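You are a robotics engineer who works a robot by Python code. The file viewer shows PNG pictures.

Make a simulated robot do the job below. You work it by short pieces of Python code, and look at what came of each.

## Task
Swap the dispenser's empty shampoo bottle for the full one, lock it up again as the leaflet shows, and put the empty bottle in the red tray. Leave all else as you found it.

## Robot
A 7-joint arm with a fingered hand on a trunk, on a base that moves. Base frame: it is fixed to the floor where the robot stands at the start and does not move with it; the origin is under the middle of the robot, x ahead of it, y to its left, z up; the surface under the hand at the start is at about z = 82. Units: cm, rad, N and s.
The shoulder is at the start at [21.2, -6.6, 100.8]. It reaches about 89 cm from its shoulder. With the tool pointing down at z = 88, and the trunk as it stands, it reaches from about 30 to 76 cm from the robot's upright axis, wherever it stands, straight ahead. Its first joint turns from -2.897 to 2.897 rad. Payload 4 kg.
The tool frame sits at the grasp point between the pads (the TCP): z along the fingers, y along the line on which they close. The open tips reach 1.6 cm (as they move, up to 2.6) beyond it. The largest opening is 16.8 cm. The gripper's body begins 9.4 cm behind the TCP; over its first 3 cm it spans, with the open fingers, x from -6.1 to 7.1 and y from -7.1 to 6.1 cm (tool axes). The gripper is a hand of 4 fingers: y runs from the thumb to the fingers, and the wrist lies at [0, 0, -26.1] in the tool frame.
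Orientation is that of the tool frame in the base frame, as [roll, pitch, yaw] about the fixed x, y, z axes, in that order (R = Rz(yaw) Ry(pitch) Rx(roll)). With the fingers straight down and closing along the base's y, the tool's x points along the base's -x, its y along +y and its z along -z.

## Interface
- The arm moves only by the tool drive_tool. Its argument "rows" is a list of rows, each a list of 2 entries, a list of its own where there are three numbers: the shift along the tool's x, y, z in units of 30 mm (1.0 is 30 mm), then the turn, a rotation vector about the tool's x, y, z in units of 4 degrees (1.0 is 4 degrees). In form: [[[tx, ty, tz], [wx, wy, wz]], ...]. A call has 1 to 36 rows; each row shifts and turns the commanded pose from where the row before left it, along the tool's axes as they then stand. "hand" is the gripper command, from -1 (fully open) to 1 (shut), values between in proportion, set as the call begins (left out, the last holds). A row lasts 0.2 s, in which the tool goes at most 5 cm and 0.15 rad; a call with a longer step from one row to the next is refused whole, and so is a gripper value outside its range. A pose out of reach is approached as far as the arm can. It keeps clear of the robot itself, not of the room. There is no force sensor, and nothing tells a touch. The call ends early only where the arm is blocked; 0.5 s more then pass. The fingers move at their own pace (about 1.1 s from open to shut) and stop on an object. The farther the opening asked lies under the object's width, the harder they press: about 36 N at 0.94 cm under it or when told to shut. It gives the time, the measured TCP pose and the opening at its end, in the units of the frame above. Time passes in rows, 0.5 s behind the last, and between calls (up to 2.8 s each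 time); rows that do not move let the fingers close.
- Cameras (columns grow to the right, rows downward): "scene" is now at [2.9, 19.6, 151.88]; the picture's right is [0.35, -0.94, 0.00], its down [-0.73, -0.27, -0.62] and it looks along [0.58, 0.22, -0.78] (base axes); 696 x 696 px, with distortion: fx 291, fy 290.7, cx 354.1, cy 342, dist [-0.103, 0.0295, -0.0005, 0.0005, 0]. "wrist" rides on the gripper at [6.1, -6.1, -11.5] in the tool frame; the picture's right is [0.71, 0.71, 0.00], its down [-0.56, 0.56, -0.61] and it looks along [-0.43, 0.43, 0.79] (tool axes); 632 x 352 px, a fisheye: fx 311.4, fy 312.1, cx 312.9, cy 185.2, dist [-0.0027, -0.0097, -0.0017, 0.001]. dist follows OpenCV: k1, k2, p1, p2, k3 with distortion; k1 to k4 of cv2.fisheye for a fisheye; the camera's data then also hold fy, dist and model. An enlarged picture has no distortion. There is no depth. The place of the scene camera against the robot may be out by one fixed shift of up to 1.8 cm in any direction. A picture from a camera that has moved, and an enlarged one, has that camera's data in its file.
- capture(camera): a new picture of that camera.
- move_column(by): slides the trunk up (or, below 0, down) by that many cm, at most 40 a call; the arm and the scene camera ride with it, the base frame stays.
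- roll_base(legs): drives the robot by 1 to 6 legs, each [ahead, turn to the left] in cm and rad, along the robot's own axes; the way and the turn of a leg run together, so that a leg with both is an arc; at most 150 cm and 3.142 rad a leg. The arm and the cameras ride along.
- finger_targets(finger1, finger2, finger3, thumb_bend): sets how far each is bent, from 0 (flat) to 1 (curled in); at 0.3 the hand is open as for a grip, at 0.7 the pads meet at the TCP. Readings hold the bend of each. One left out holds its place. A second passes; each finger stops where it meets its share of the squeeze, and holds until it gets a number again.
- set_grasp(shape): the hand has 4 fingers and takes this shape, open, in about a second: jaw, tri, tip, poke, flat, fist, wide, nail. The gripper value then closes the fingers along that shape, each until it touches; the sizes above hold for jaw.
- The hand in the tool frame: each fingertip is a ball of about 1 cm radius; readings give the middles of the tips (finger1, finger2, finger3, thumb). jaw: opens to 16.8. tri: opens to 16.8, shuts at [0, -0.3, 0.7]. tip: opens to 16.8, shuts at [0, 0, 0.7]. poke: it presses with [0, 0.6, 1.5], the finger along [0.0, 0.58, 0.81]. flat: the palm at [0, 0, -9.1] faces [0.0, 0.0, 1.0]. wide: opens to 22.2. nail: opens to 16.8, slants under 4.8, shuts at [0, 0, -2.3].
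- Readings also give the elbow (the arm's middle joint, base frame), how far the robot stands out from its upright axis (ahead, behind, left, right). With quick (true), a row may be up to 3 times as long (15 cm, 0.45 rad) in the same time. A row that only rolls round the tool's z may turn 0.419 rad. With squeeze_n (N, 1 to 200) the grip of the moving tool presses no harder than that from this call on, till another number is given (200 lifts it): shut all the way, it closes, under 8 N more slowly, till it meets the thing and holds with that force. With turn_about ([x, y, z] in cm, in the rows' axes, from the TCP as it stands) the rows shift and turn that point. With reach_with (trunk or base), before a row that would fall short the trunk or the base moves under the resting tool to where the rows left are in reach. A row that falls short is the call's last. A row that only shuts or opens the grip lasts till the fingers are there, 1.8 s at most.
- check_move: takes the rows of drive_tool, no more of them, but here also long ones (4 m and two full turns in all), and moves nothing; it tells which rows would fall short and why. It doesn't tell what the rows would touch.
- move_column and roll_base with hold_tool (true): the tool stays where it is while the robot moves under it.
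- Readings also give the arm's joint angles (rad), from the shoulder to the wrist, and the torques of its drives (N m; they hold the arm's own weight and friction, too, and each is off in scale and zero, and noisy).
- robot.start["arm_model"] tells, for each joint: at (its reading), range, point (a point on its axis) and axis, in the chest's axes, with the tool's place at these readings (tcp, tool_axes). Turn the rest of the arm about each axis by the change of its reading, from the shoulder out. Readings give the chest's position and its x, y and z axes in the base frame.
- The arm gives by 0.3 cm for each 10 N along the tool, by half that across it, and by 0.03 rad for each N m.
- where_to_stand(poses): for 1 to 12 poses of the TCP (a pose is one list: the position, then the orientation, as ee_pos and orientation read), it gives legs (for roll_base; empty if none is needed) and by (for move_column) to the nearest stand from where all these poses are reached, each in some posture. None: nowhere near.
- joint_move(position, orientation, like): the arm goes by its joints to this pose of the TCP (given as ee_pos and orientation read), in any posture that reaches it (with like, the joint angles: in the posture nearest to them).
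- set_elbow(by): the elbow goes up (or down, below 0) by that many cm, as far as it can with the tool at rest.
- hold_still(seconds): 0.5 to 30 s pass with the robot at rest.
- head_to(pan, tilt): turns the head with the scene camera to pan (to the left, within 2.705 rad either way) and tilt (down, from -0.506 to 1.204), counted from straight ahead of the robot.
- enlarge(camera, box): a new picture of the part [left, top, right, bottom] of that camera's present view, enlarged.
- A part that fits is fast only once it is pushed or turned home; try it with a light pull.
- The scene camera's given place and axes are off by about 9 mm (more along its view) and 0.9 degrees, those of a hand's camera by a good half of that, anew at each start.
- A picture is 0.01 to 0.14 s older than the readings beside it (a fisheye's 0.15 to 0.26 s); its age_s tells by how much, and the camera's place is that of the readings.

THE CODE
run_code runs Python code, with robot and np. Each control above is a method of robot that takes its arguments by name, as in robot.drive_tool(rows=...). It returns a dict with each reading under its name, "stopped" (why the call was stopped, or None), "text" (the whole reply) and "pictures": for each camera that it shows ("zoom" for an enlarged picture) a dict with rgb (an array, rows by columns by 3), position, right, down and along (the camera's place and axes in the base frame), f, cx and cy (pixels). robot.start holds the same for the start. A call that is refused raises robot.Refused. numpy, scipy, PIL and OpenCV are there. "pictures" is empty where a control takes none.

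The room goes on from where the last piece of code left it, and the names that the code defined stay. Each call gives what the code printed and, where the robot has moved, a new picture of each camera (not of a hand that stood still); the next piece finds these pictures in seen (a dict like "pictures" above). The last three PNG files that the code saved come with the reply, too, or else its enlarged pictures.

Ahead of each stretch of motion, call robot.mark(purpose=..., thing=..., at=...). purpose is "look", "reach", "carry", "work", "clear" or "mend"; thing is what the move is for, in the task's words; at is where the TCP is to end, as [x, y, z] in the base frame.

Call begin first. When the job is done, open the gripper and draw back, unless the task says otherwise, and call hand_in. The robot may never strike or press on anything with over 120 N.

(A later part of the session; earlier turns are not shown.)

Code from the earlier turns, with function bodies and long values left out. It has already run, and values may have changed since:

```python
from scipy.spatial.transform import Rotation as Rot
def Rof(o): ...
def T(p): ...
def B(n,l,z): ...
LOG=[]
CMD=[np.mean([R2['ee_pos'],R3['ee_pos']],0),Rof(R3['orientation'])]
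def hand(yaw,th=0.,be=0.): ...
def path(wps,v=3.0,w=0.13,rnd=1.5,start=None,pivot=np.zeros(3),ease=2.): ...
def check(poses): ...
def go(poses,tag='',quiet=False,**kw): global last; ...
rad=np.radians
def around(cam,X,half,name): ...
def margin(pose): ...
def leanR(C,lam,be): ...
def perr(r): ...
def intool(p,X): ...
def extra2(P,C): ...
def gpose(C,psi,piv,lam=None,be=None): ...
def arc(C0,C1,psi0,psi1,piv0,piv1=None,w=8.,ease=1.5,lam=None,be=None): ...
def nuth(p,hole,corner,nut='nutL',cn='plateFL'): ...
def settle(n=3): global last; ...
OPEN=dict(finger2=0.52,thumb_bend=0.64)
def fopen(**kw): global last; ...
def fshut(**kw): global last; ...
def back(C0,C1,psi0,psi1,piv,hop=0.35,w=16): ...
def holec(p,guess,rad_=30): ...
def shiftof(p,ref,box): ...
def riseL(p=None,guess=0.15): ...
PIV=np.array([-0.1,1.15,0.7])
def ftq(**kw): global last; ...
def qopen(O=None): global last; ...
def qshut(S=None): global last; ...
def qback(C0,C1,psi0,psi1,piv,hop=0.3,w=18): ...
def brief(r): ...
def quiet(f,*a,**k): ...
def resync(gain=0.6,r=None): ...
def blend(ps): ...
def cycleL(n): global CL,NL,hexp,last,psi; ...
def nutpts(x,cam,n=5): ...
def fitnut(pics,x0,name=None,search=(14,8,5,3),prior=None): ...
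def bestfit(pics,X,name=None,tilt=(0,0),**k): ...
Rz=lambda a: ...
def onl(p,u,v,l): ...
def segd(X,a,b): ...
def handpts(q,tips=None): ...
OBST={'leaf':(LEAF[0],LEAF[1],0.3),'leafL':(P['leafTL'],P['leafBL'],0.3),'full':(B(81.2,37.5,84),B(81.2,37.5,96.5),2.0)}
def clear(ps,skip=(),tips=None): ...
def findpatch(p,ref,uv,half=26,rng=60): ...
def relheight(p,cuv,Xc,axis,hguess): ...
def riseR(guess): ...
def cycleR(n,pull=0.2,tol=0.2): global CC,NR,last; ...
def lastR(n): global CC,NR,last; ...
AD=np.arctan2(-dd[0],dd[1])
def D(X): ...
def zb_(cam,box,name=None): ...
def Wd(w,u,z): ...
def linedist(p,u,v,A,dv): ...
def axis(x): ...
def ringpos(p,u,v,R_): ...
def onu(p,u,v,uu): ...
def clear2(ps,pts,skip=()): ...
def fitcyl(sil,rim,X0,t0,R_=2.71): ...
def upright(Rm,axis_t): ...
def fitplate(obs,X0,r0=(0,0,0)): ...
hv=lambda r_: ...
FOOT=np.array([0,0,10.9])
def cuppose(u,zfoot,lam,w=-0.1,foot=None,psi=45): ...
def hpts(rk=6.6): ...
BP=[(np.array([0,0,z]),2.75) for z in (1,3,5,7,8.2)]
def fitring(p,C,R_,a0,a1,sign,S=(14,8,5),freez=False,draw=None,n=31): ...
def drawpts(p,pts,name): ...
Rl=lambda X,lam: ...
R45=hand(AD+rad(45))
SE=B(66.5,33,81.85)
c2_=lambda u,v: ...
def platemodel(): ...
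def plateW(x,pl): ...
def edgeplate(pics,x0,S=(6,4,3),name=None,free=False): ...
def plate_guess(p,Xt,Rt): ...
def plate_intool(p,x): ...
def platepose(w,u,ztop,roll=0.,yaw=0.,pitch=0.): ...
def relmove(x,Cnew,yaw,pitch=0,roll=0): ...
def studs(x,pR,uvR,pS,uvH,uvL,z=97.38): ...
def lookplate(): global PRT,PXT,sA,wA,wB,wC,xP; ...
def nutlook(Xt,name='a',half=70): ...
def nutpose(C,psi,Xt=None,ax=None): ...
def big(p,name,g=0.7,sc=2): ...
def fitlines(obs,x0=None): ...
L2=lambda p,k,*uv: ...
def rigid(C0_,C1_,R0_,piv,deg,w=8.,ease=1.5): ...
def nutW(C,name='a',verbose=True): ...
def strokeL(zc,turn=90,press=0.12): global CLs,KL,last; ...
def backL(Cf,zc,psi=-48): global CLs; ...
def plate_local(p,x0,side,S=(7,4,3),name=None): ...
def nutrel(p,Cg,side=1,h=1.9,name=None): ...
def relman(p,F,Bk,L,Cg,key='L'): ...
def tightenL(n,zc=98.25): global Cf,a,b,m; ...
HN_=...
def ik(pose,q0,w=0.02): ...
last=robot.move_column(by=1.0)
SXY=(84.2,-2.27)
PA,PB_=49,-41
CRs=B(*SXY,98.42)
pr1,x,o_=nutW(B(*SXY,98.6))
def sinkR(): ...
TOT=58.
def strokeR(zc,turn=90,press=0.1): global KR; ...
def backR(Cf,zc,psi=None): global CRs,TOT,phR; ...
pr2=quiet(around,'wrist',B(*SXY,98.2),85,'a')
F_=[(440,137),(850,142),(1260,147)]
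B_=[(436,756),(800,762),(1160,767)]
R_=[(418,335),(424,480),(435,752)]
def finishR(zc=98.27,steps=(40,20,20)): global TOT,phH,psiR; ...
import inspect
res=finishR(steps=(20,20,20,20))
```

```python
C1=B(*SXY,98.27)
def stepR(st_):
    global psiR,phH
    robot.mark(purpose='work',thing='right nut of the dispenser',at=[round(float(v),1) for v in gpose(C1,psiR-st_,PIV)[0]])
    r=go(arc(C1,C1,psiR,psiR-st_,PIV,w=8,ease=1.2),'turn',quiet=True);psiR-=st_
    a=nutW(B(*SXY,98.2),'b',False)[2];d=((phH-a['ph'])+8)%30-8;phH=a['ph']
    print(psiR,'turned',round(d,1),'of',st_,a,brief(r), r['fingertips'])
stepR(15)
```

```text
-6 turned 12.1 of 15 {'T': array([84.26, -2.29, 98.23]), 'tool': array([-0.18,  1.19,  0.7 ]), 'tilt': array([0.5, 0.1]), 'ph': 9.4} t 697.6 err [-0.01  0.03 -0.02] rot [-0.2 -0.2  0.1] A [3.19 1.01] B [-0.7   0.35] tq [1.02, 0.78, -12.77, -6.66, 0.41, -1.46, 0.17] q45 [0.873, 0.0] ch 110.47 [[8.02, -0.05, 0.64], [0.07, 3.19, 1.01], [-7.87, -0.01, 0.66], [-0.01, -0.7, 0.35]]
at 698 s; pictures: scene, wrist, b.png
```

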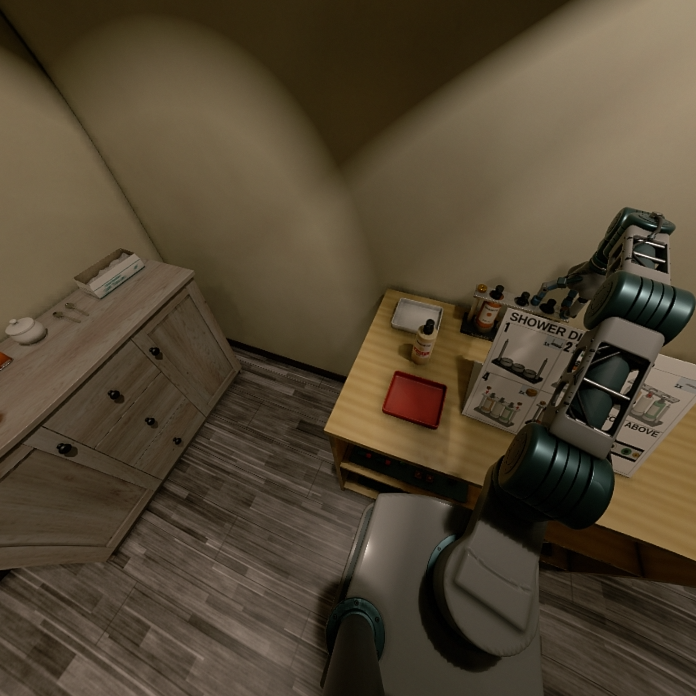

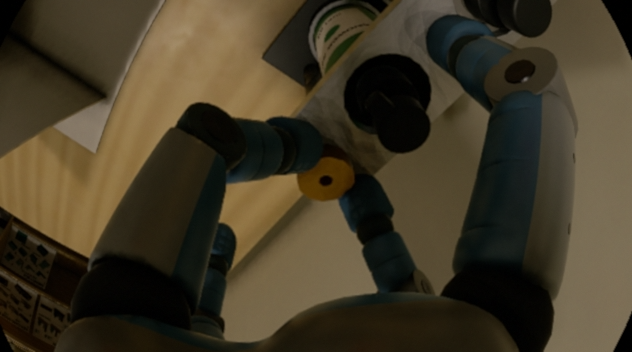

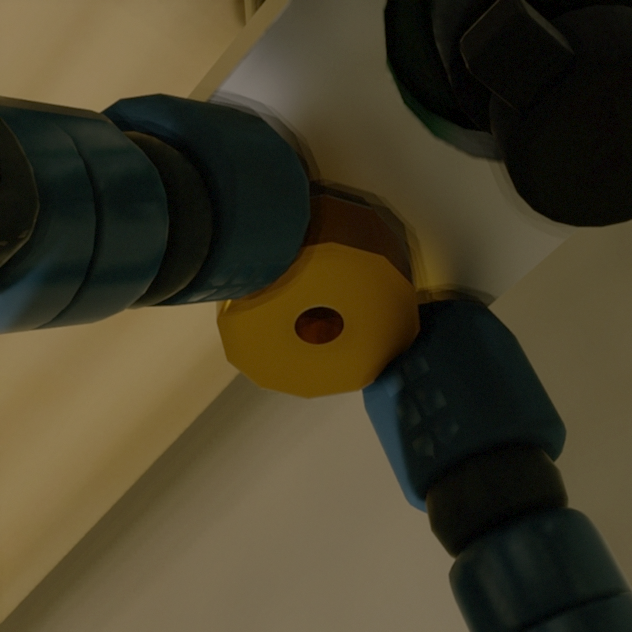

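```python
stepR(15)
```

```text
-21 turned 4.8 of 15 {'T': array([84.29, -2.23, 98.25]), 'tool': array([0.01, 1.23, 0.64]), 'tilt': array([0.7, 0.2]), 'ph': 4.6} t 698.7 err [-0.   -0.04 -0.14] rot [-0.  -0.1  0.1] A [3.19 1.01] B [-0.7   0.35] tq [0.06, 0.32, -12.87, -6.91, 0.04, -1.55, 0.21] q45 [0.86, -0.005] ch 110.47 [[8.02, -0.05, 0.64], [0.07, 3.19, 1.01], [-7.87, -0.01, 0.66], [-0.01, -0.7, 0.35]]
at 699 s; pictures: scene, wrist, b.png
```

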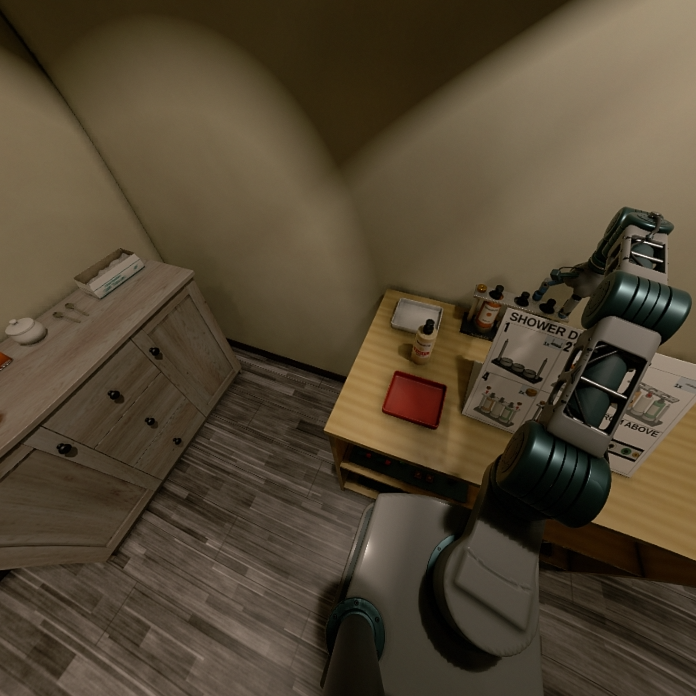

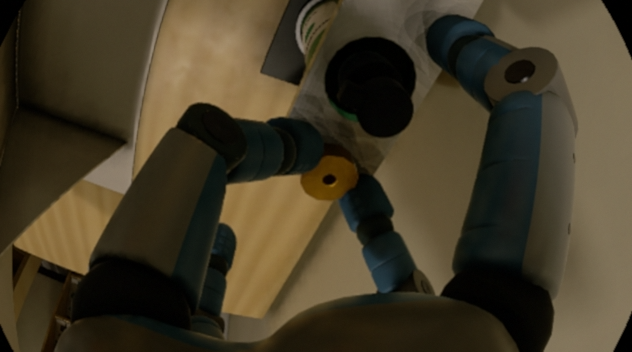

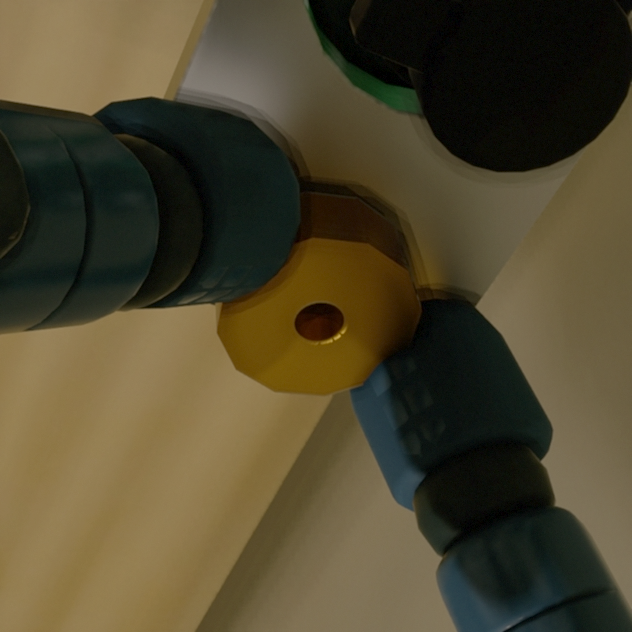

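```python
for i,(tag,r) in enumerate(LOG):
    if tag=='turn' : print(i,r['time'],T(r['ee_pos']).round(1),r['joint torques'][4:],np.array(r['fingertips'])[[1,3]].tolist())
p=zb_('scene',[455,270,595,350],'c')
print(len(LOG))
```

```text
8 26.0 [84.3 22.2 98.8] [0.52, -0.16, -0.12] [[0.01, 3.91, 1.1], [-0.04, -0.2, 0.67]]
9 28.3 [84.3 20.5 99.1] [0.41, -1.21, 0.0] [[-0.02, 3.93, 1.23], [0.02, -0.31, 0.73]]
13 44.8 [84.9 20.5 99. ] [0.27, -1.76, 0.05] [[-0.01, 3.31, 0.92], [-0.02, -0.54, 0.76]]
15 53.0 [85.  20.8 99. ] [0.23, 0.71, 0.0] [[0.04, 3.12, 0.9], [0.01, -1.03, 0.73]]
17 61.1 [85.1 20.8 98.9] [0.59, -1.24, -0.03] [[0.02, 3.02, 0.94], [0.01, -1.0, 0.54]]
19 69.2 [85.  20.9 99. ] [0.8, -0.38, -0.03] [[0.03, 2.96, 0.84], [0.06, -0.88, 0.48]]
21 77.1 [85.1 20.8 99. ] [0.58, 0.01, 0.06] [[-0.04, 3.12, 0.97], [-0.02, -0.93, 0.42]]
23 85.2 [85.2 20.8 99. ] [0.61, -0.21, 0.0] [[0.0, 3.21, 0.96], [0.01, -0.81, 0.32]]
25 91.6 [85.3 20.5 99.1] [0.24, -1.28, 0.0] [[0.03, 3.1, 0.96], [0.02, -0.79, 0.53]]
27 98.0 [85.3 20.5 99.1] [-0.1, 0.1, -0.07] [[0.05, 3.19, 1.06], [-0.07, -0.77, 0.47]]
29 104.4 [85.3 20.5 99.4] [-0.11, 0.55, -0.08] [[-0.04, 3.09, 0.92], [-0.01, -0.72, 0.38]]
31 110.8 [85.4 20.6 99.3] [-0.02, 0.92, -0.08] [[-0.06, 3.13, 1.06], [-0.03, -0.93, 0.62]]
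33 117.1 [85.3 20.5 99.4] [-0.3, 0.38, -0.05] [[-0.03, 3.15, 0.99], [0.01, -0.8, 0.63]]
35 123.8 [85.3 20.6 99.4] [-0.05, 0.15, -0.1] [[-0.01, 3.2, 0.93], [0.02, -0.86, 0.61]]
37 130.2 [85.4 20.4 99.4] [-0.19, 0.76, -0.06] [[-0.05, 3.14, 1.02], [0.0, -0.81, 0.51]]
39 136.9 [85.5 20.6 99.3] [0.11, 0.62, 0.06] [[-0.08, 3.03, 0.95], [0.0, -0.82, 0.42]]
41 143.5 [85.3 20.4 99.3] [0.04, 0.96, 0.01] [[0.02, 3.22, 0.97], [-0.05, -0.7, 0.24]]
43 150.4 [85.4 20.5 99.4] [0.15, -0.14, 0.03] [[0.02, 3.21, 1.03], [0.04, -0.7, 0.42]]
45 156.9 [85.2 20.5 99.3] [-0.52, 0.61, -0.05] [[0.01, 3.24, 1.0], [-0.03, -0.73, 0.41]]
47 163.7 [84.9 20.9 99.3] [0.17, 0.07, -0.03] [[0.06, 3.06, 0.9], [-0.03, -1.02, 0.68]]
54 187.1 [83.3 -2.8 99.1] [0.09, -1.55, 0.04] [[-0.04, 3.04, 0.96], [0.0, -0.73, 0.85]]
56 195.2 [83.3 -2.9 99.1] [-0.3, -0.3, -0.02] [[0.06, 3.25, 1.06], [0.01, -0.91, 0.53]]
58 202.4 [83.4 -3.  99.1] [-0.08, 1.61, -0.04] [[0.05, 3.13, 0.93], [0.01, -0.93, 0.77]]
60 209.4 [83.5 -3.  99. ] [-0.44, 1.79, -0.11] [[-0.04, 3.22, 0.95], [-0.07, -0.83, 0.54]]
62 216.3 [83.4 -2.8 98.9] [0.15, 1.92, -0.13] [[-0.01, 3.01, 0.88], [-0.05, -1.1, 0.57]]
64 223.1 [83.5 -3.  98.9] [-0.02, 1.46, -0.11] [[-0.02, 3.25, 1.09], [0.03, -0.8, 0.68]]
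66 229.3 [83.6 -2.9 99. ] [0.27, 1.16, -0.11] [[-0.01, 3.0, 0.94], [0.07, -1.08, 0.9]]
68 235.7 [83.4 -2.9 98.9] [0.35, 0.88, -0.11] [[0.01, 2.99, 0.91], [0.04, -1.21, 0.92]]
70 242.4 [83.4 -3.1 99.1] [-0.05, 1.04, -0.05] [[0.03, 3.12, 0.92], [0.09, -0.88, 0.67]]
72 249.6 [83.4 -2.9 99.2] [-0.03, 0.45, -0.12] [[0.08, 3.14, 0.93], [-0.02, -0.9, 0.53]]
74 256.3 [83.4 -3.1 98.9] [0.05, 1.58, -0.14] [[0.03, 3.12, 0.88], [0.02, -0.89, 0.79]]
76 263.0 [83.4 -2.9 99. ] [-0.25, 0.51, -0.03] [[-0.04, 3.0, 0.97], [0.0, -1.03, 0.63]]
78 269.5 [83.4 -3.1 98.9] [0.04, 1.22, -0.15] [[0.01, 3.08, 0.8], [0.02, -0.86, 0.6]]
80 276.0 [83.3 -3.  99.1] [-0.1, 1.81, -0.09] [[-0.04, 3.13, 0.87], [0.06, -0.94, 0.65]]
82 282.8 [83.4 -3.  99.2] [-0.01, 1.36, -0.13] [[0.01, 3.18, 1.03], [-0.02, -0.92, 0.54]]
84 289.3 [83.4 -2.9 99.2] [-0.01, 0.5, -0.02] [[0.06, 3.02, 1.03], [-0.02, -0.9, 0.59]]
86 296.0 [83.2 -2.7 99.4] [0.03, 0.0, 0.04] [[0.01, 3.13, 0.84], [-0.03, -0.88, 0.6]]
137 440.5 [85.2 22.2 98.9] [0.45, -1.32, -0.08] [[0.03, 3.12, 0.97], [0.07, -0.75, 0.46]]
139 447.1 [85.2 22.3 99.1] [-0.07, -0.47, 0.02] [[0.01, 3.21, 1.02], [0.01, -0.85, 0.5]]
141 453.6 [85.2 22.2 99. ] [-0.11, -0.52, -0.02] [[-0.02, 3.12, 0.85], [-0.05, -0.79, 0.52]]
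143 460.2 [85.2 22.3 99.1] [0.29, -0.85, -0.02] [[0.0, 3.13, 0.97], [-0.03, -0.8, 0.63]]
145 466.7 [85.2 22.2 99.1] [0.37, -0.17, 0.03] [[0.03, 2.96, 0.97], [-0.01, -0.74, 0.58]]
147 473.3 [85.4 22.3 98.9] [0.08, 0.0, 0.01] [[0.01, 3.15, 1.05], [0.04, -0.78, 0.53]]
149 480.0 [85.3 22.2 98.9] [0.16, -1.64, -0.06] [[0.05, 3.11, 0.93], [-0.07, -0.93, 0.48]]
151 486.7 [85.3 22.2 99. ] [0.15, -0.67, -0.02] [[-0.07, 3.14, 0.89], [-0.07, -0.84, 0.55]]
153 493.1 [85.3 22.2 98.9] [0.09, -0.37, 0.1] [[-0.03, 3.14, 0.87], [0.0, -0.89, 0.45]]
155 499.8 [85.2 22.4 99. ] [0.35, -0.48, -0.01] [[-0.01, 3.29, 0.93], [-0.02, -0.77, 0.82]]
157 507.1 [85.2 22.3 99. ] [-0.15, 0.67, 0.12] [[-0.04, 3.12, 0.86], [-0.03, -0.88, 0.52]]
159 513.4 [85.2 22.2 99. ] [0.11, -1.16, -0.01] [[-0.07, 3.21, 0.98], [-0.06, -0.87, 0.32]]
161 519.8 [85.4 22.  99. ] [-0.17, 0.16, 0.13] [[-0.01, 2.82, 0.93], [-0.01, -1.23, 0.89]]
163 526.2 [85.3 22.1 98.8] [0.08, -0.9, -0.06] [[0.09, 3.11, 1.02], [-0.03, -0.85, 0.51]]
165 533.3 [85.3 22.3 99. ] [0.28, 0.09, 0.04] [[0.03, 3.17, 1.03], [0.03, -0.91, 0.77]]
167 539.6 [85.2 22.2 98.8] [0.21, -0.24, 0.14] [[-0.02, 3.17, 0.9], [0.07, -0.81, 0.58]]
169 546.0 [84.9 22.2 98.8] [0.66, -0.72, 0.19] [[0.03, 3.31, 0.99], [-0.01, -0.61, 0.43]]
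171 552.5 [85.3 22.6 98.9] [0.21, 3.29, 0.26] [[-0.01, 2.38, 0.83], [0.07, -0.94, 0.8]]
180 585.3 [83.4 -1.3 98.8] [0.49, 0.45, 0.05] [[0.0, 3.19, 0.98], [0.03, -0.8, 0.42]]
182 592.1 [83.4 -1.4 98.9] [0.27, -0.61, 0.04] [[-0.03, 3.25, 1.04], [0.04, -0.77, 0.36]]
184 598.6 [83.5 -1.3 98.9] [0.29, 0.87, 0.13] [[-0.07, 3.18, 1.02], [-0.02, -0.77, 0.31]]
186 605.3 [83.6 -1.2 99. ] [0.48, 0.34, 0.09] [[-0.04, 3.11, 1.03], [-0.04, -0.74, 0.42]]
188 612.1 [83.3 -1.3 99. ] [0.15, -0.45, 0.0] [[-0.02, 3.35, 1.05], [-0.02, -0.87, 0.63]]
190 619.1 [83.5 -1.3 98.9] [-0.25, -0.99, -0.06] [[0.11, 3.19, 1.02], [0.01, -0.84, 0.42]]
192 625.7 [83.3 -1.4 99. ] [-0.22, -0.91, 0.06] [[-0.04, 3.14, 1.09], [0.03, -0.81, 0.52]]
194 632.3 [83.6 -1.4 98.9] [0.06, 0.83, 0.01] [[-0.02, 3.12, 1.02], [0.03, -0.9, 0.71]]
196 639.0 [83.5 -1.4 98.8] [0.15, -0.3, 0.09] [[-0.05, 3.08, 1.05], [0.03, -0.78, 0.58]]
198 645.7 [83.3 -1.4 98.8] [-0.32, -0.16, -0.06] [[0.03, 3.04, 0.91], [0.06, -0.76, 0.66]]
200 652.4 [83.3 -1.5 98.6] [-0.3, -0.64, -0.03] [[0.02, 3.15, 0.88], [0.02, -0.97, 0.51]]
202 659.8 [83.3 -1.6 98.8] [-0.63, -0.36, -0.06] [[0.02, 3.09, 0.89], [0.02, -0.86, 0.45]]
204 666.8 [83.4 -1.4 98.8] [-0.08, -0.37, -0.03] [[-0.01, 3.21, 0.86], [0.08, -0.75, 0.57]]
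206 674.5 [83.5 -1.3 98.9] [-0.46, -1.45, 0.02] [[0.03, 3.23, 0.97], [0.03, -0.79, 0.56]]
208 681.2 [83.4 -1.5 98.8] [-0.39, -0.8, 0.03] [[0.02, 3.12, 0.99], [-0.01, -0.72, 0.6]]
210 687.5 [83.  -2.3 99. ] [-0.26, -0.28, 0.08] [[-0.01, 3.26, 0.96], [0.0, -0.92, 0.74]]
211 688.6 [83.1 -2.  98.7] [-0.36, -1.06, 0.06] [[-0.03, 3.15, 0.96], [0.02, -0.89, 0.58]]
212 689.8 [83.3 -1.6 98.9] [-0.23, -1.06, 0.06] [[-0.03, 3.15, 0.96], [0.02, -0.89, 0.58]]
214 695.3 [83.2 -2.8 98.8] [0.09, -1.42, 0.12] [[0.07, 3.19, 1.01], [0.09, -0.85, 0.49]]
215 696.5 [83.  -2.1 98.9] [0.17, -1.53, 0.07] [[0.07, 3.19, 1.01], [-0.03, -0.77, 0.3]]
216 697.6 [83.  -1.9 98.9] [0.41, -1.46, 0.17] [[0.07, 3.19, 1.01], [-0.01, -0.7, 0.35]]
217 698.7 [83.2 -1.7 98.7] [0.04, -1.55, 0.21] [[0.07, 3.19, 1.01], [-0.01, -0.7, 0.35]]
218
at 699 s; pictures: c.png
```

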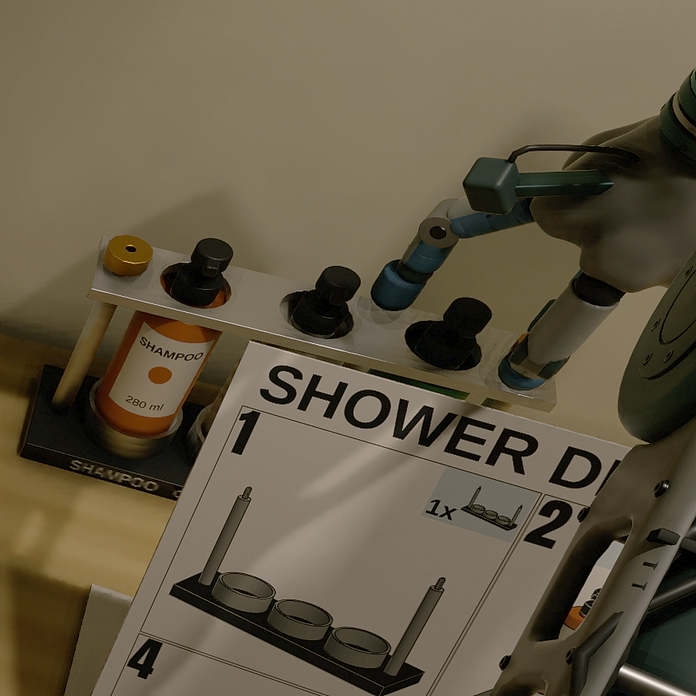

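```python
stepR(15)
```

```text
-36 turned 13.2 of 15 {'T': array([84.25, -2.21, 98.26]), 'tool': array([0.05, 1.26, 0.63]), 'tilt': array([0.5, 0.5]), 'ph': 21.4} t 699.8 err [-0.14 -0.02 -0.03] rot [-0.3 -0.1 -0. ] A [3.19 1.01] B [-0.7   0.35] tq [0.35, 0.26, -13.09, -6.6, 0.24, -1.0, 0.23] q45 [0.846, 0.021] ch 110.47 [[8.02, -0.05, 0.64], [0.07, 3.19, 1.01], [-7.87, -0.01, 0.66], [-0.01, -0.7, 0.35]]
at 700 s; pictures: scene, wrist, b.png
```

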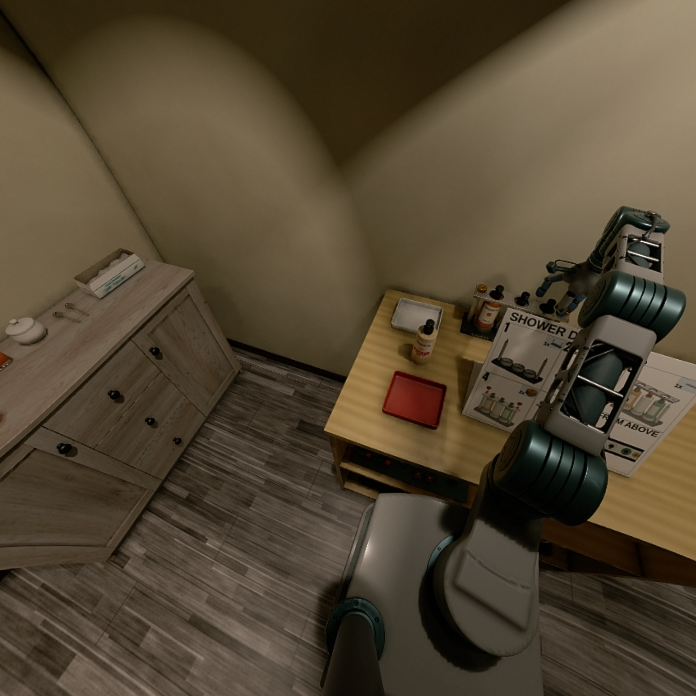

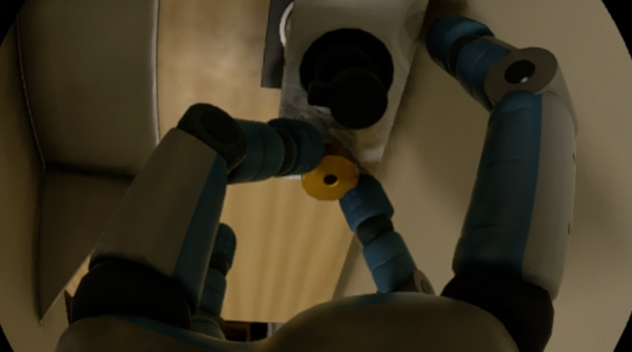

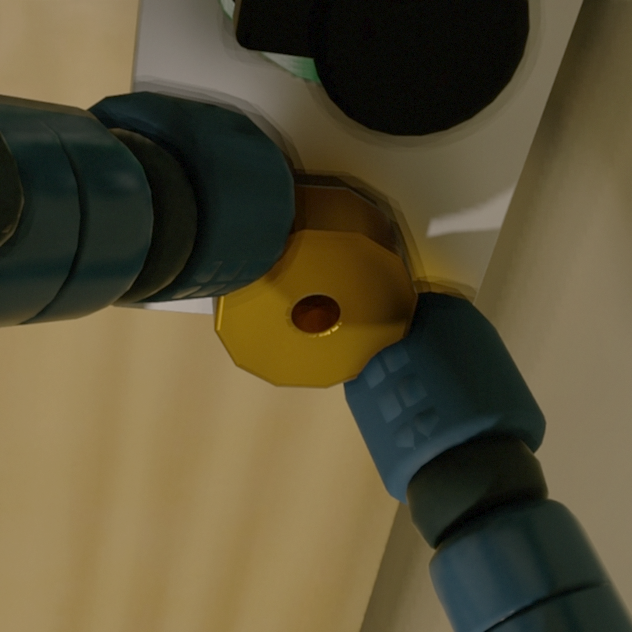

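```python
robot.mark(purpose='work',thing='right nut of the dispenser',at=[round(float(v),1) for v in gpose(B(*SXY,98.27),PA,PIV)[0]])
ph0=phH
qopen();resync();CRs=B(*SXY,98.25);qback(C1,CRs,psiR,PA,PIV,hop=0.2)
a=nutW(B(*SXY,98.3),'a',False)[2];print('free',a,sinkR())
pS0=zb_('scene',[455,270,595,350],'c')
resync(0.4);qshut();a=nutW(B(*SXY,98.2),'b',False)[2];phH=a['ph'];print('gripped',a);psiR=PA;C1=B(*SXY,98.25)
stepR(15);stepR(15)
```

```text
free {'T': array([84.15, -2.26, 98.21]), 'tool': array([0.05, 1.18, 0.64]), 'tilt': array([-0.5,  0.8]), 'ph': 24.2} (0.454, 0.06, 0.98, 0.98)
gripped {'T': array([84.12, -2.27, 98.24]), 'tool': array([0.16, 1.2 , 0.73]), 'tilt': array([0.1, 0.8]), 'ph': 24.0}
34 turned 7.7 of 15 {'T': array([84.13, -2.29, 98.24]), 'tool': array([0.17, 1.26, 0.69]), 'tilt': array([-0.,  1.]), 'ph': 16.3} t 705.4 err [-0.04 -0.17 -0.03] rot [ 0.1 -0.1  0.1] A [3.29 1.  ] B [-0.81  0.54] tq [-1.78, -1.6, -11.59, -5.02, -0.6, 0.08, 0.24] q45 [0.824, -0.005] ch 110.48 [[8.02, -0.05, 0.64], [0.07, 3.29, 1.0], [-7.87, -0.01, 0.66], [0.0, -0.81, 0.54]]
19 turned 14.9 of 15 {'T': array([84.18, -2.19, 98.23]), 'tool': array([0.15, 1.3 , 0.72]), 'tilt': array([-0.,  1.]), 'ph': 1.4} t 706.5 err [-0.06 -0.19  0.07] rot [-0.1 -0.2  0.1] A [3.29 1.  ] B [-0.81  0.54] tq [-1.46, -1.46, -12.05, -6.1, -0.58, -0.13, 0.19] q45 [0.852, -0.002] ch 110.47 [[8.02, -0.05, 0.64], [0.07, 3.29, 1.0], [-7.87, -0.01, 0.66], [0.0, -0.81, 0.54]]
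at 706 s; pictures: scene, wrist, a.png, c.png, b.png
```

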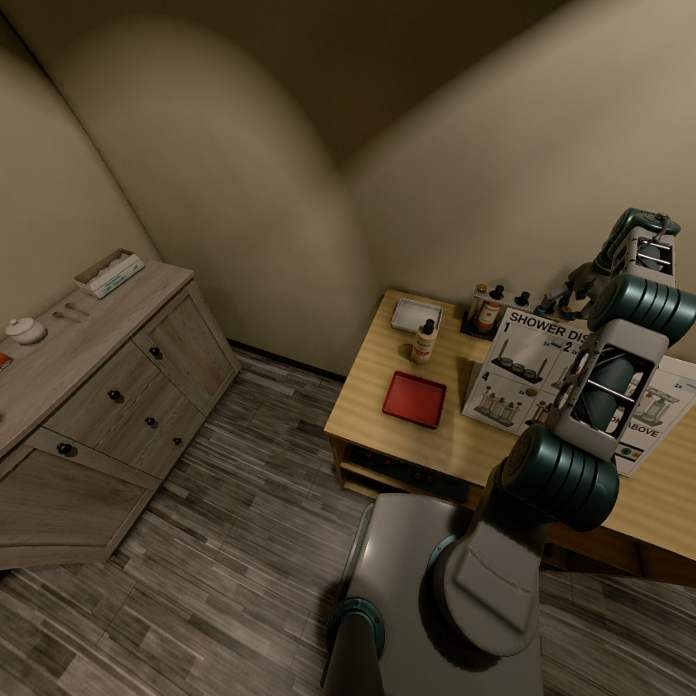

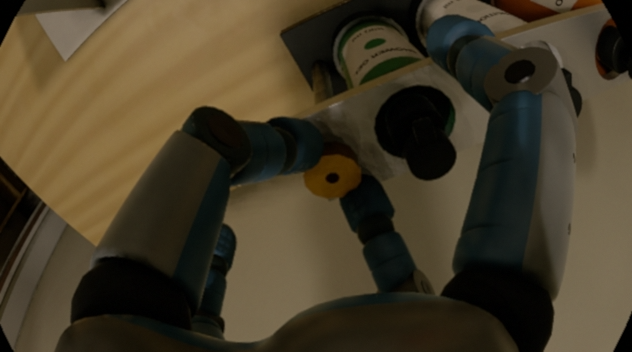

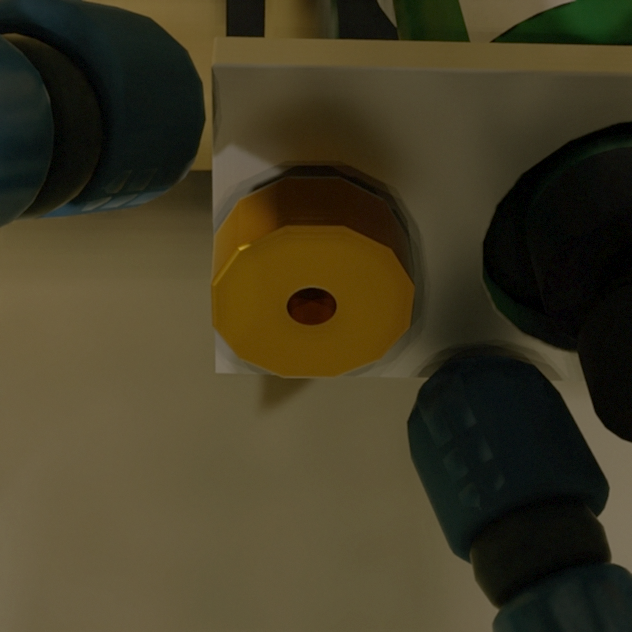

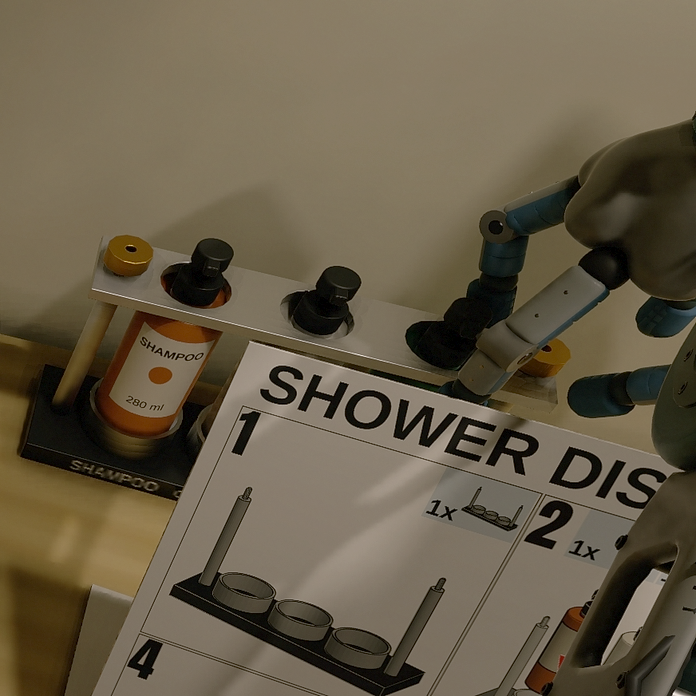

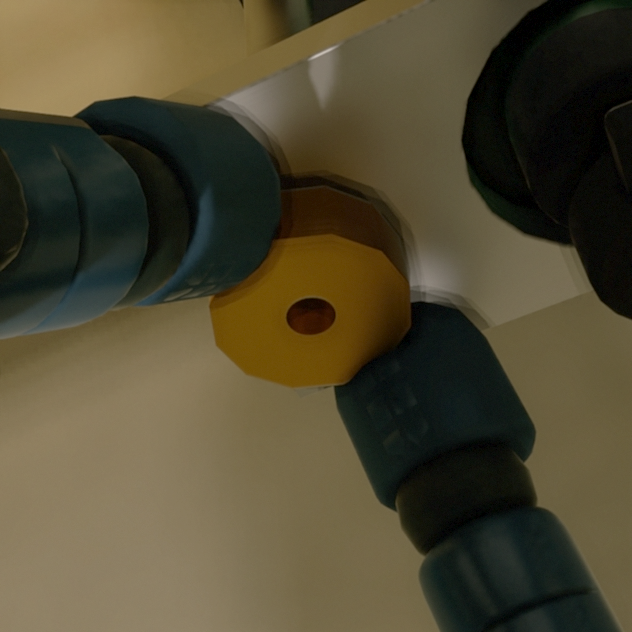

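```python
def stepR(st_):
    global psiR,phH
    robot.mark(purpose='work',thing='right nut of the dispenser',at=[round(float(v),1) for v in gpose(C1,psiR-st_,PIV)[0]])
    r=go(arc(C1,C1,psiR,psiR-st_,PIV,w=8,ease=1.2),'turn',quiet=True);psiR-=st_
    a=nutW(B(*SXY,98.2),'b',False)[2];d=((phH-a['ph'])+8)%30-8;phH=a['ph']
    print(psiR,'turned',round(d,1),'of',st_,a,brief(r));return d,r
for i in range(3):
    d,r=stepR(15)
    if d<7 or abs(r['joint torques'][5])>2.2: break
pS1=zb_('scene',[455,270,595,350],'c')
print(findpatch(pS1,pS0,(128,256),half=30,rng=25))
```

```text
4 turned 13.7 of 15 {'T': array([84.18, -2.14, 98.22]), 'tool': array([0.14, 1.32, 0.75]), 'tilt': array([0.1, 0.6]), 'ph': 17.7} t 707.6 err [-0.21 -0.22  0.11] rot [ 0.  -0.1  0.3] A [3.4  0.98] B [-0.81  0.54] tq [-1.51, -1.25, -11.72, -6.16, -0.47, -0.06, 0.34] q45 [0.869, -0.009] ch 110.48
-11 turned 1.0 of 15 {'T': array([84.36, -2.26, 98.18]), 'tool': array([-0.31,  1.11,  0.67]), 'tilt': array([0.9, 0.4]), 'ph': 16.7} t 708.8 err [ 0.23  0.17 -0.03] rot [-0.  -0.4  0.3] A [3.04 1.05] B [-1.07  0.65] tq [1.54, 1.47, -10.76, -4.04, 0.5, 2.0, 0.21] q45 [0.86, -0.005] ch 110.44
(array([129.533, 256.429]), 0.9568666815757751)
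at 709 s; pictures: scene, wrist, b.png, c.png
```

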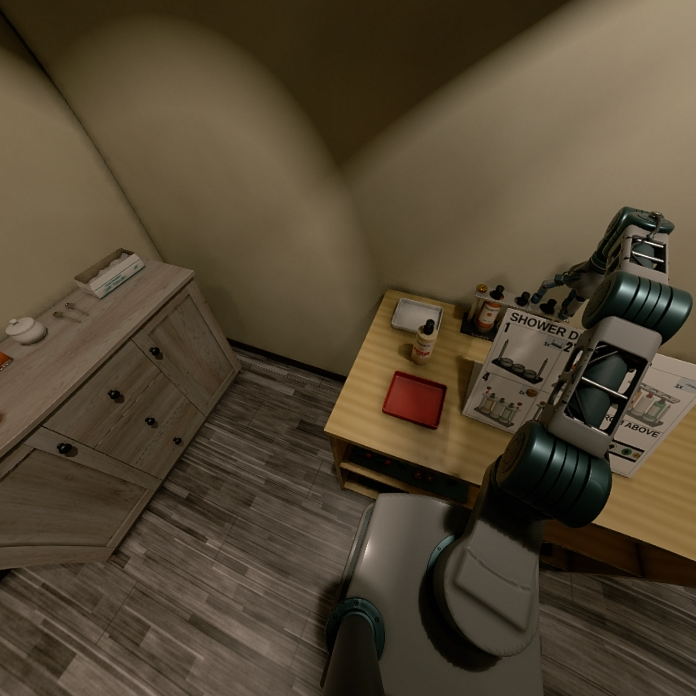

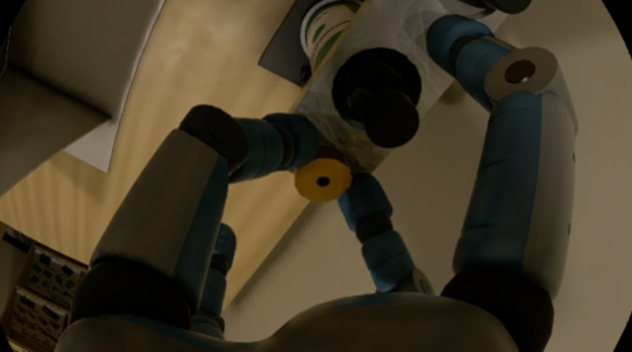

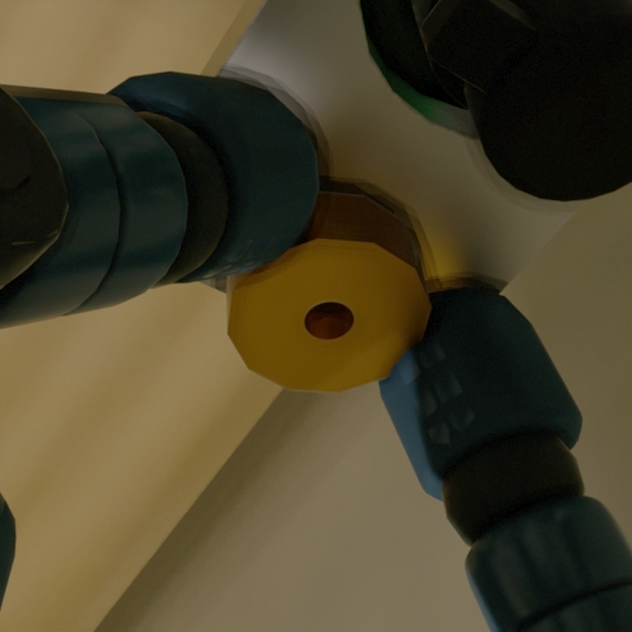

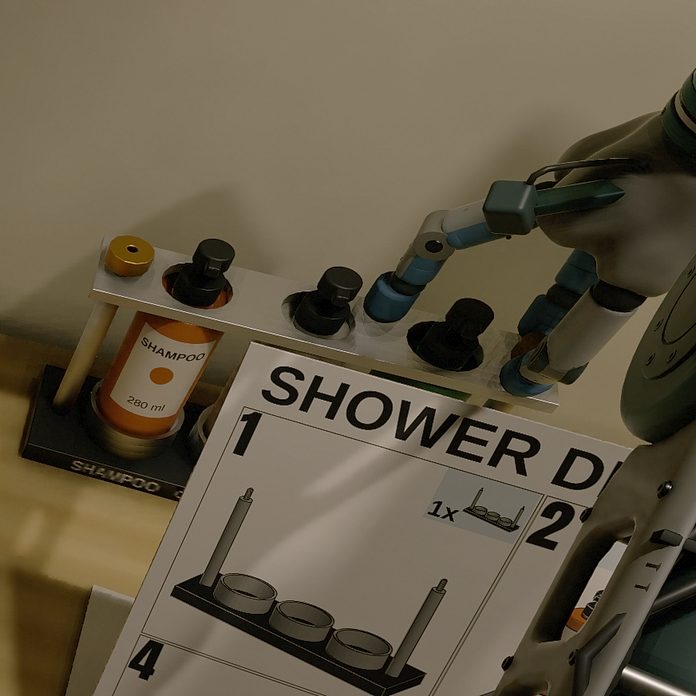

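```python
robot.mark(purpose='clear',thing='right nut of the dispenser',at=[round(float(v),1) for v in CMD[0]])
qopen();resync()
a=nutW(B(*SXY,98.2),'a',False)[2];print(a)
print(T(CMD[0]),last['joint angles'],last['fingertips'],last['chest position'])
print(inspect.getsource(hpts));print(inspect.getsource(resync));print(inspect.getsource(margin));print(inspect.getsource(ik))
print(OBST.keys(),T(SE) if np.size(SE)==3 else SE,FOOT,OPEN)
print({k:(T(v[0]).round(1),T(v[1]).round(1),v[2]) for k,v in OBST.items()})
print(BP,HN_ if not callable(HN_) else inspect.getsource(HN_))
```

```text
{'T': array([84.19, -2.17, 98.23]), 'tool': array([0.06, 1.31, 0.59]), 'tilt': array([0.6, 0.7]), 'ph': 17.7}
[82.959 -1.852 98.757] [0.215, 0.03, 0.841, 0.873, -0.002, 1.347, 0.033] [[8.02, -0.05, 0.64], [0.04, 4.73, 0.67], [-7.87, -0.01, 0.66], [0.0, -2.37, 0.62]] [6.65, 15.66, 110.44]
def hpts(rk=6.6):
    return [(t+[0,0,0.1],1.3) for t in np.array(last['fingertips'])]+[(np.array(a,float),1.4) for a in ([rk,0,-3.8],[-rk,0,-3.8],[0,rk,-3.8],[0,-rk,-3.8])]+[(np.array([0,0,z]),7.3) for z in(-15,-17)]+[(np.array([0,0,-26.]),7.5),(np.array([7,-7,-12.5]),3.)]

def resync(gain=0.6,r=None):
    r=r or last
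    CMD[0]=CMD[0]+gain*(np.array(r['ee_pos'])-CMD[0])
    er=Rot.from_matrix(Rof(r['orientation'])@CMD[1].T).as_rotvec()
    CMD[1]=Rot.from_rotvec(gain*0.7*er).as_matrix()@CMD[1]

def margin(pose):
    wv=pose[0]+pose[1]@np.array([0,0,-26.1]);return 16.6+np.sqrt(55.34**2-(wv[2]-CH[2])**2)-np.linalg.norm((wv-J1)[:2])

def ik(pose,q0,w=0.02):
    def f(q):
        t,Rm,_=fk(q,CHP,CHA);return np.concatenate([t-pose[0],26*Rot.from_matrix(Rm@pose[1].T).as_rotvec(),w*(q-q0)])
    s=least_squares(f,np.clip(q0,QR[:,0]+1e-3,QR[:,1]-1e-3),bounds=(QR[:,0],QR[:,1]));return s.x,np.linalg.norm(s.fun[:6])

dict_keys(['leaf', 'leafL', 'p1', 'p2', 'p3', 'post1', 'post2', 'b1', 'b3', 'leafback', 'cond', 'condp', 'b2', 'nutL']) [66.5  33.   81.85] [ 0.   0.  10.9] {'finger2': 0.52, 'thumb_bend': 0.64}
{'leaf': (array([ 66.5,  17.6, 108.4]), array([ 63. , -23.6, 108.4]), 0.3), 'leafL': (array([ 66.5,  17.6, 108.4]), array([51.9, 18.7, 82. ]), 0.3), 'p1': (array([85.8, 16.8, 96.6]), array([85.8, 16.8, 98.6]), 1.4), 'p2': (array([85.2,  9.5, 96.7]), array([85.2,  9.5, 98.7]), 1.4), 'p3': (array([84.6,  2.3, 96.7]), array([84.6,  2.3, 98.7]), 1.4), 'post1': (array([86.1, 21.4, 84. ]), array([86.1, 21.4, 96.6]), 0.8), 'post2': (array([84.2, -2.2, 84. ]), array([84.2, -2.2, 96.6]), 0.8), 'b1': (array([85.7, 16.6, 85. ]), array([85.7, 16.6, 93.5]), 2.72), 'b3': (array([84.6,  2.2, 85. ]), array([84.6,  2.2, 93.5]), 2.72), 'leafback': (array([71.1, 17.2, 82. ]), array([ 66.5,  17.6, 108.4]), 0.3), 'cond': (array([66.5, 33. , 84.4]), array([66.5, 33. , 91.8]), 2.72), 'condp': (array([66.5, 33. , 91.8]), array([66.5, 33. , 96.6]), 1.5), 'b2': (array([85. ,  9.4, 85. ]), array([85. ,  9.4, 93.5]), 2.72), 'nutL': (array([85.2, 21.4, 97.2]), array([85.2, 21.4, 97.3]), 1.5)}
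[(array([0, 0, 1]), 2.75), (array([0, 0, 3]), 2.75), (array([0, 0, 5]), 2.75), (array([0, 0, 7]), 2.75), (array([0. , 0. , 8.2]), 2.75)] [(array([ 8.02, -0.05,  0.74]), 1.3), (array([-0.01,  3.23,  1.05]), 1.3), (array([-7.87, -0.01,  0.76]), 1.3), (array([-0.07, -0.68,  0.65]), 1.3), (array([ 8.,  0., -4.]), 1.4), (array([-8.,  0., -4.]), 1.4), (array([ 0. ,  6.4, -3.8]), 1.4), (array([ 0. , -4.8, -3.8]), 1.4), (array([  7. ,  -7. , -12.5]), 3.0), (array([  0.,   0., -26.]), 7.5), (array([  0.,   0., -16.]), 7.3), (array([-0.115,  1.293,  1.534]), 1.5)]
at 710 s; pictures: scene, wrist, a.png
```

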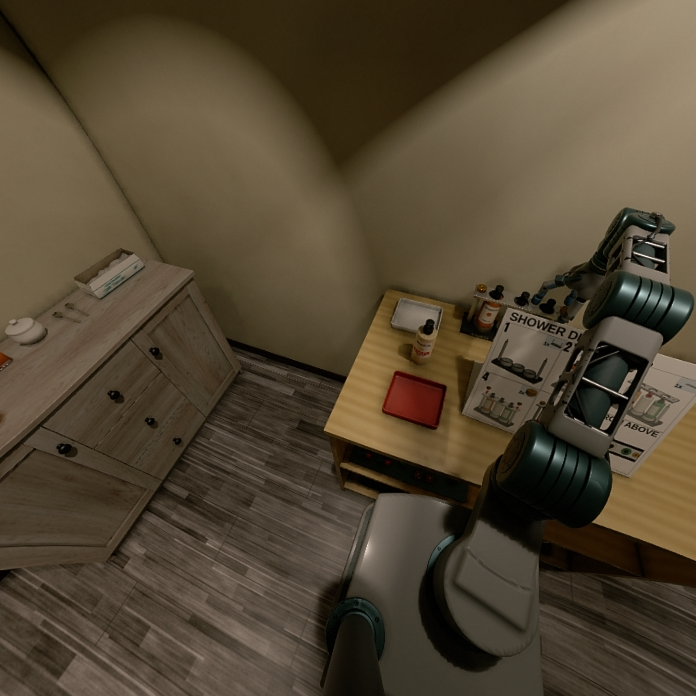

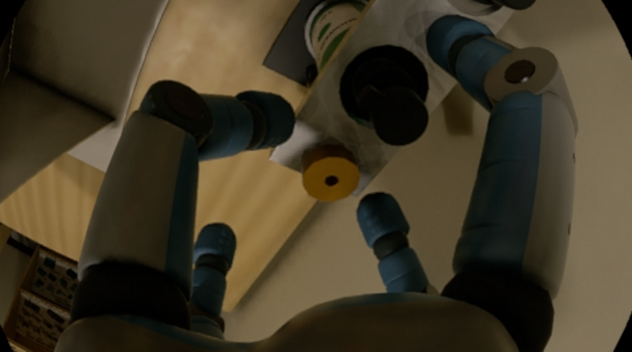

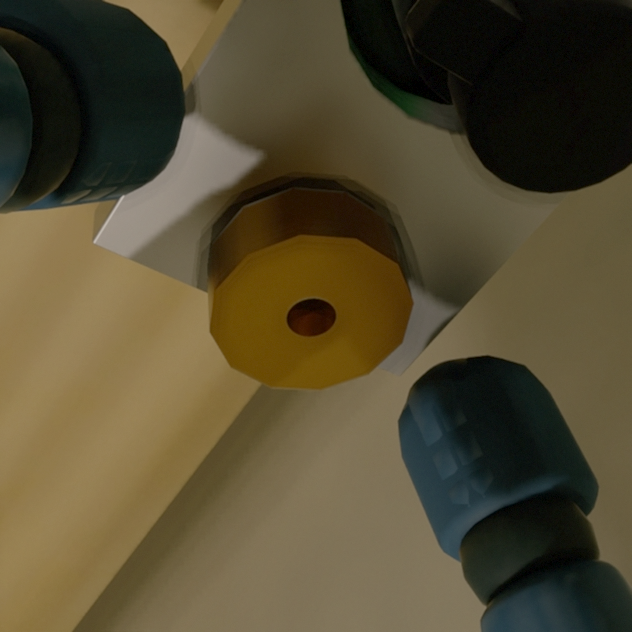

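```python
def LR(X,lam,psi): return leanR(X,lam,0)@hand(AD+rad(psi))
w1=B(82.3,-1.85,103.4);w2=B(79.5,5,103.8);w3=B(78.5,26,103.8);w4=B(66.4,33.05,102.3)
ps=path([(w1,LR(w1,7,-11),1.8),(w2,LR(w2,6,-3),3.5),(w3,LR(w3,4,22),4.0),(w4,R45,3.5)],v=3.5,rnd=1.3)
r=check(ps);clear2(ps,hpts())
q=np.array(last['joint angles']);
for i,p_ in enumerate(ps):
    q,e=ik(p_,q);print(i,T(p_[0]).round(1),q.round(2),round(e,3),round(margin(p_),1))
```

```text
17 every row is in reach
fingertips at the last pose, as now bent (base frame): [[53.6, 49.2, 101.6], [62.7, 47.8, 101.6], [65.8, 39.1, 101.6], [58.2, 42.4, 101.6]]
{'leaf': (4.0, 9), 'leafL': (4.0, 9), 'p1': (2.5, 8), 'p2': (1.0, 0), 'p3': (0.9, 0), 'post1': (5.2, 9), 'post2': (1.9, 0), 'b1': (6.1, 8), 'b3': (2.2, 0), 'leafback': (3.6, 9), 'cond': (6.0, 16), 'condp': (2.8, 15), 'b2': (2.1, 0), 'nutL': (3.6, 9), 'wall': 4.1}
0 [82.9 -1.9 99.2] [ 0.21  0.03  0.83  0.88 -0.01  1.35  0.03] 0.0 2.7
1 [ 82.7  -1.8 100.4] [ 0.21  0.03  0.8   0.89 -0.01  1.36  0.03] 0.0 2.8
2 [ 82.4  -1.7 102. ] [ 0.21  0.03  0.76  0.91 -0.    1.36  0.03] 0.0 3.0
3 [ 81.9  -0.7 103.2] [ 0.2   0.03  0.69  0.98 -0.    1.35  0.03] 0.0 3.7
4 [ 80.8   1.9 103.6] [ 0.18  0.01  0.62  1.08 -0.    1.32  0.01] 0.0 4.9
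5 [ 79.8   5.  103.7] [ 0.15 -0.01  0.56  1.18  0.    1.3  -0.01] 0.0 6.1
6 [ 79.4   8.5 103.8] [ 0.12 -0.04  0.52  1.23  0.01  1.29 -0.03] 0.0 6.8
7 [ 79.2  12.2 103.8] [ 0.09 -0.07  0.51  1.25  0.01  1.29 -0.04] 0.0 7.1
8 [ 79.   16.  103.8] [ 0.05 -0.1   0.51  1.25  0.01  1.29 -0.05] 0.0 7.1
9 [ 78.8  19.7 103.8] [ 0.01 -0.13  0.52  1.23  0.01  1.31 -0.07] 0.0 6.9
10 [ 78.5  23.3 103.8] [-0.03 -0.15  0.53  1.21  0.01  1.32 -0.08] 0.0 6.7
11 [ 77.2  26.2 103.6] [-0.05 -0.19  0.51  1.25  0.01  1.31 -0.1 ] 0.0 7.2
12 [ 74.8  28.1 103.3] [-0.06 -0.23  0.45  1.35  0.01  1.29 -0.14] 0.0 8.9
13 [ 72.   29.8 103. ] [-0.07 -0.27  0.38  1.47  0.01  1.26 -0.18] 0.0 10.9
14 [ 69.2  31.4 102.6] [-0.08 -0.32  0.32  1.57  0.    1.24 -0.22] 0.0 12.8
15 [ 67.1  32.6 102.4] [-0.09 -0.36  0.28  1.64  0.    1.22 -0.24] 0.0 14.2
16 [ 66.4  33.1 102.3] [-0.09 -0.37  0.27  1.66 -0.    1.22 -0.24] 0.0 14.6
at 710 s; pictures: scene, wrist
```

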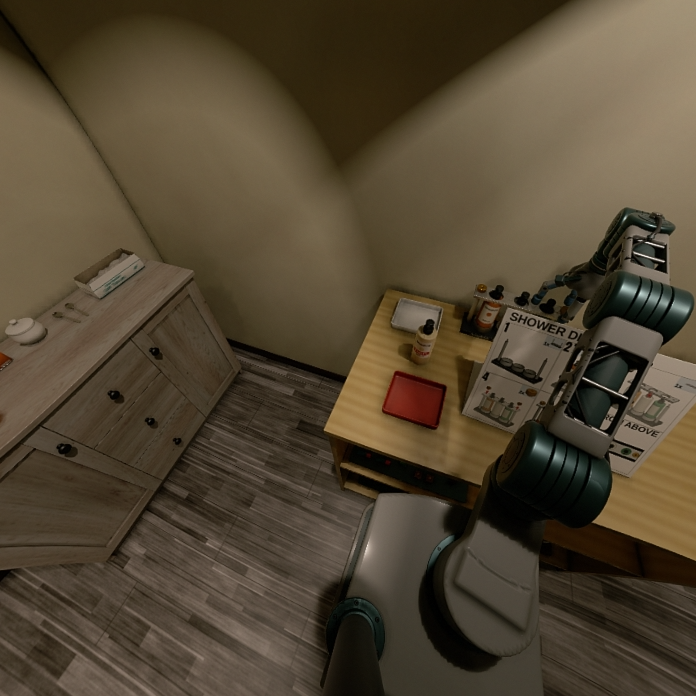

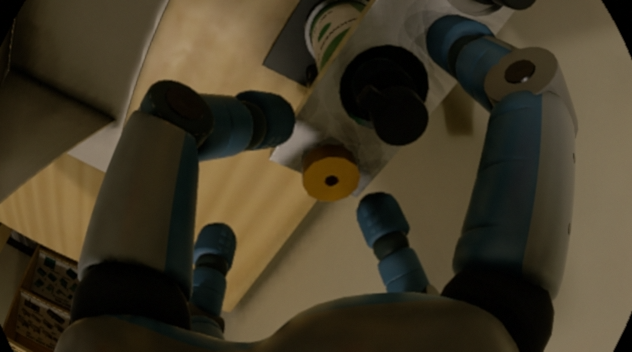

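```python
robot.mark(purpose='reach',thing='empty shampoo bottle',at=[round(float(v),1) for v in B(66.4,33.05,92.8)])
r=go(ps,'to empty')
assert not r['stopped'] and 'reach' not in r['text'].replace('reaches','')
last=robot.set_grasp(shape='jaw');print(last['fingertips'],last['chest position'])
pw=around('wrist',B(66.5,33,95),110,'a')
pS=zb_('scene',[455,265,595,350],'c')
pB=zb_('scene',[375,305,475,435],'b')
```

```text
to empty t 713.7 stop None T [ 66.39  33.05 102.17] err [-0.01 -0.   -0.13] rot [ 0.1 -0.2  0.1] q [-0.08, -0.386, 0.269, 1.656, -0.003, 1.211, -0.234] tq [0.26, 0.34, -7.76, -5.81, -0.1, 0.14, 0.06] tips [[8.02, -0.05, 0.64], [0.04, 4.73, 0.67], [-7.87, -0.01, 0.66], [-0.03, -2.21, 0.68]] chest z 110.62
[[9.34, -0.01, 0.69], [-0.08, 9.14, 0.79], [-9.26, -0.01, 0.65], [0.04, -9.24, 0.66]] [6.71, 15.7, 110.62]
a [201, 0, 421, 219] predicted at [318.9 354.3] f 743.7
at 715 s; pictures: scene, wrist, a.png, c.png, b.png
```

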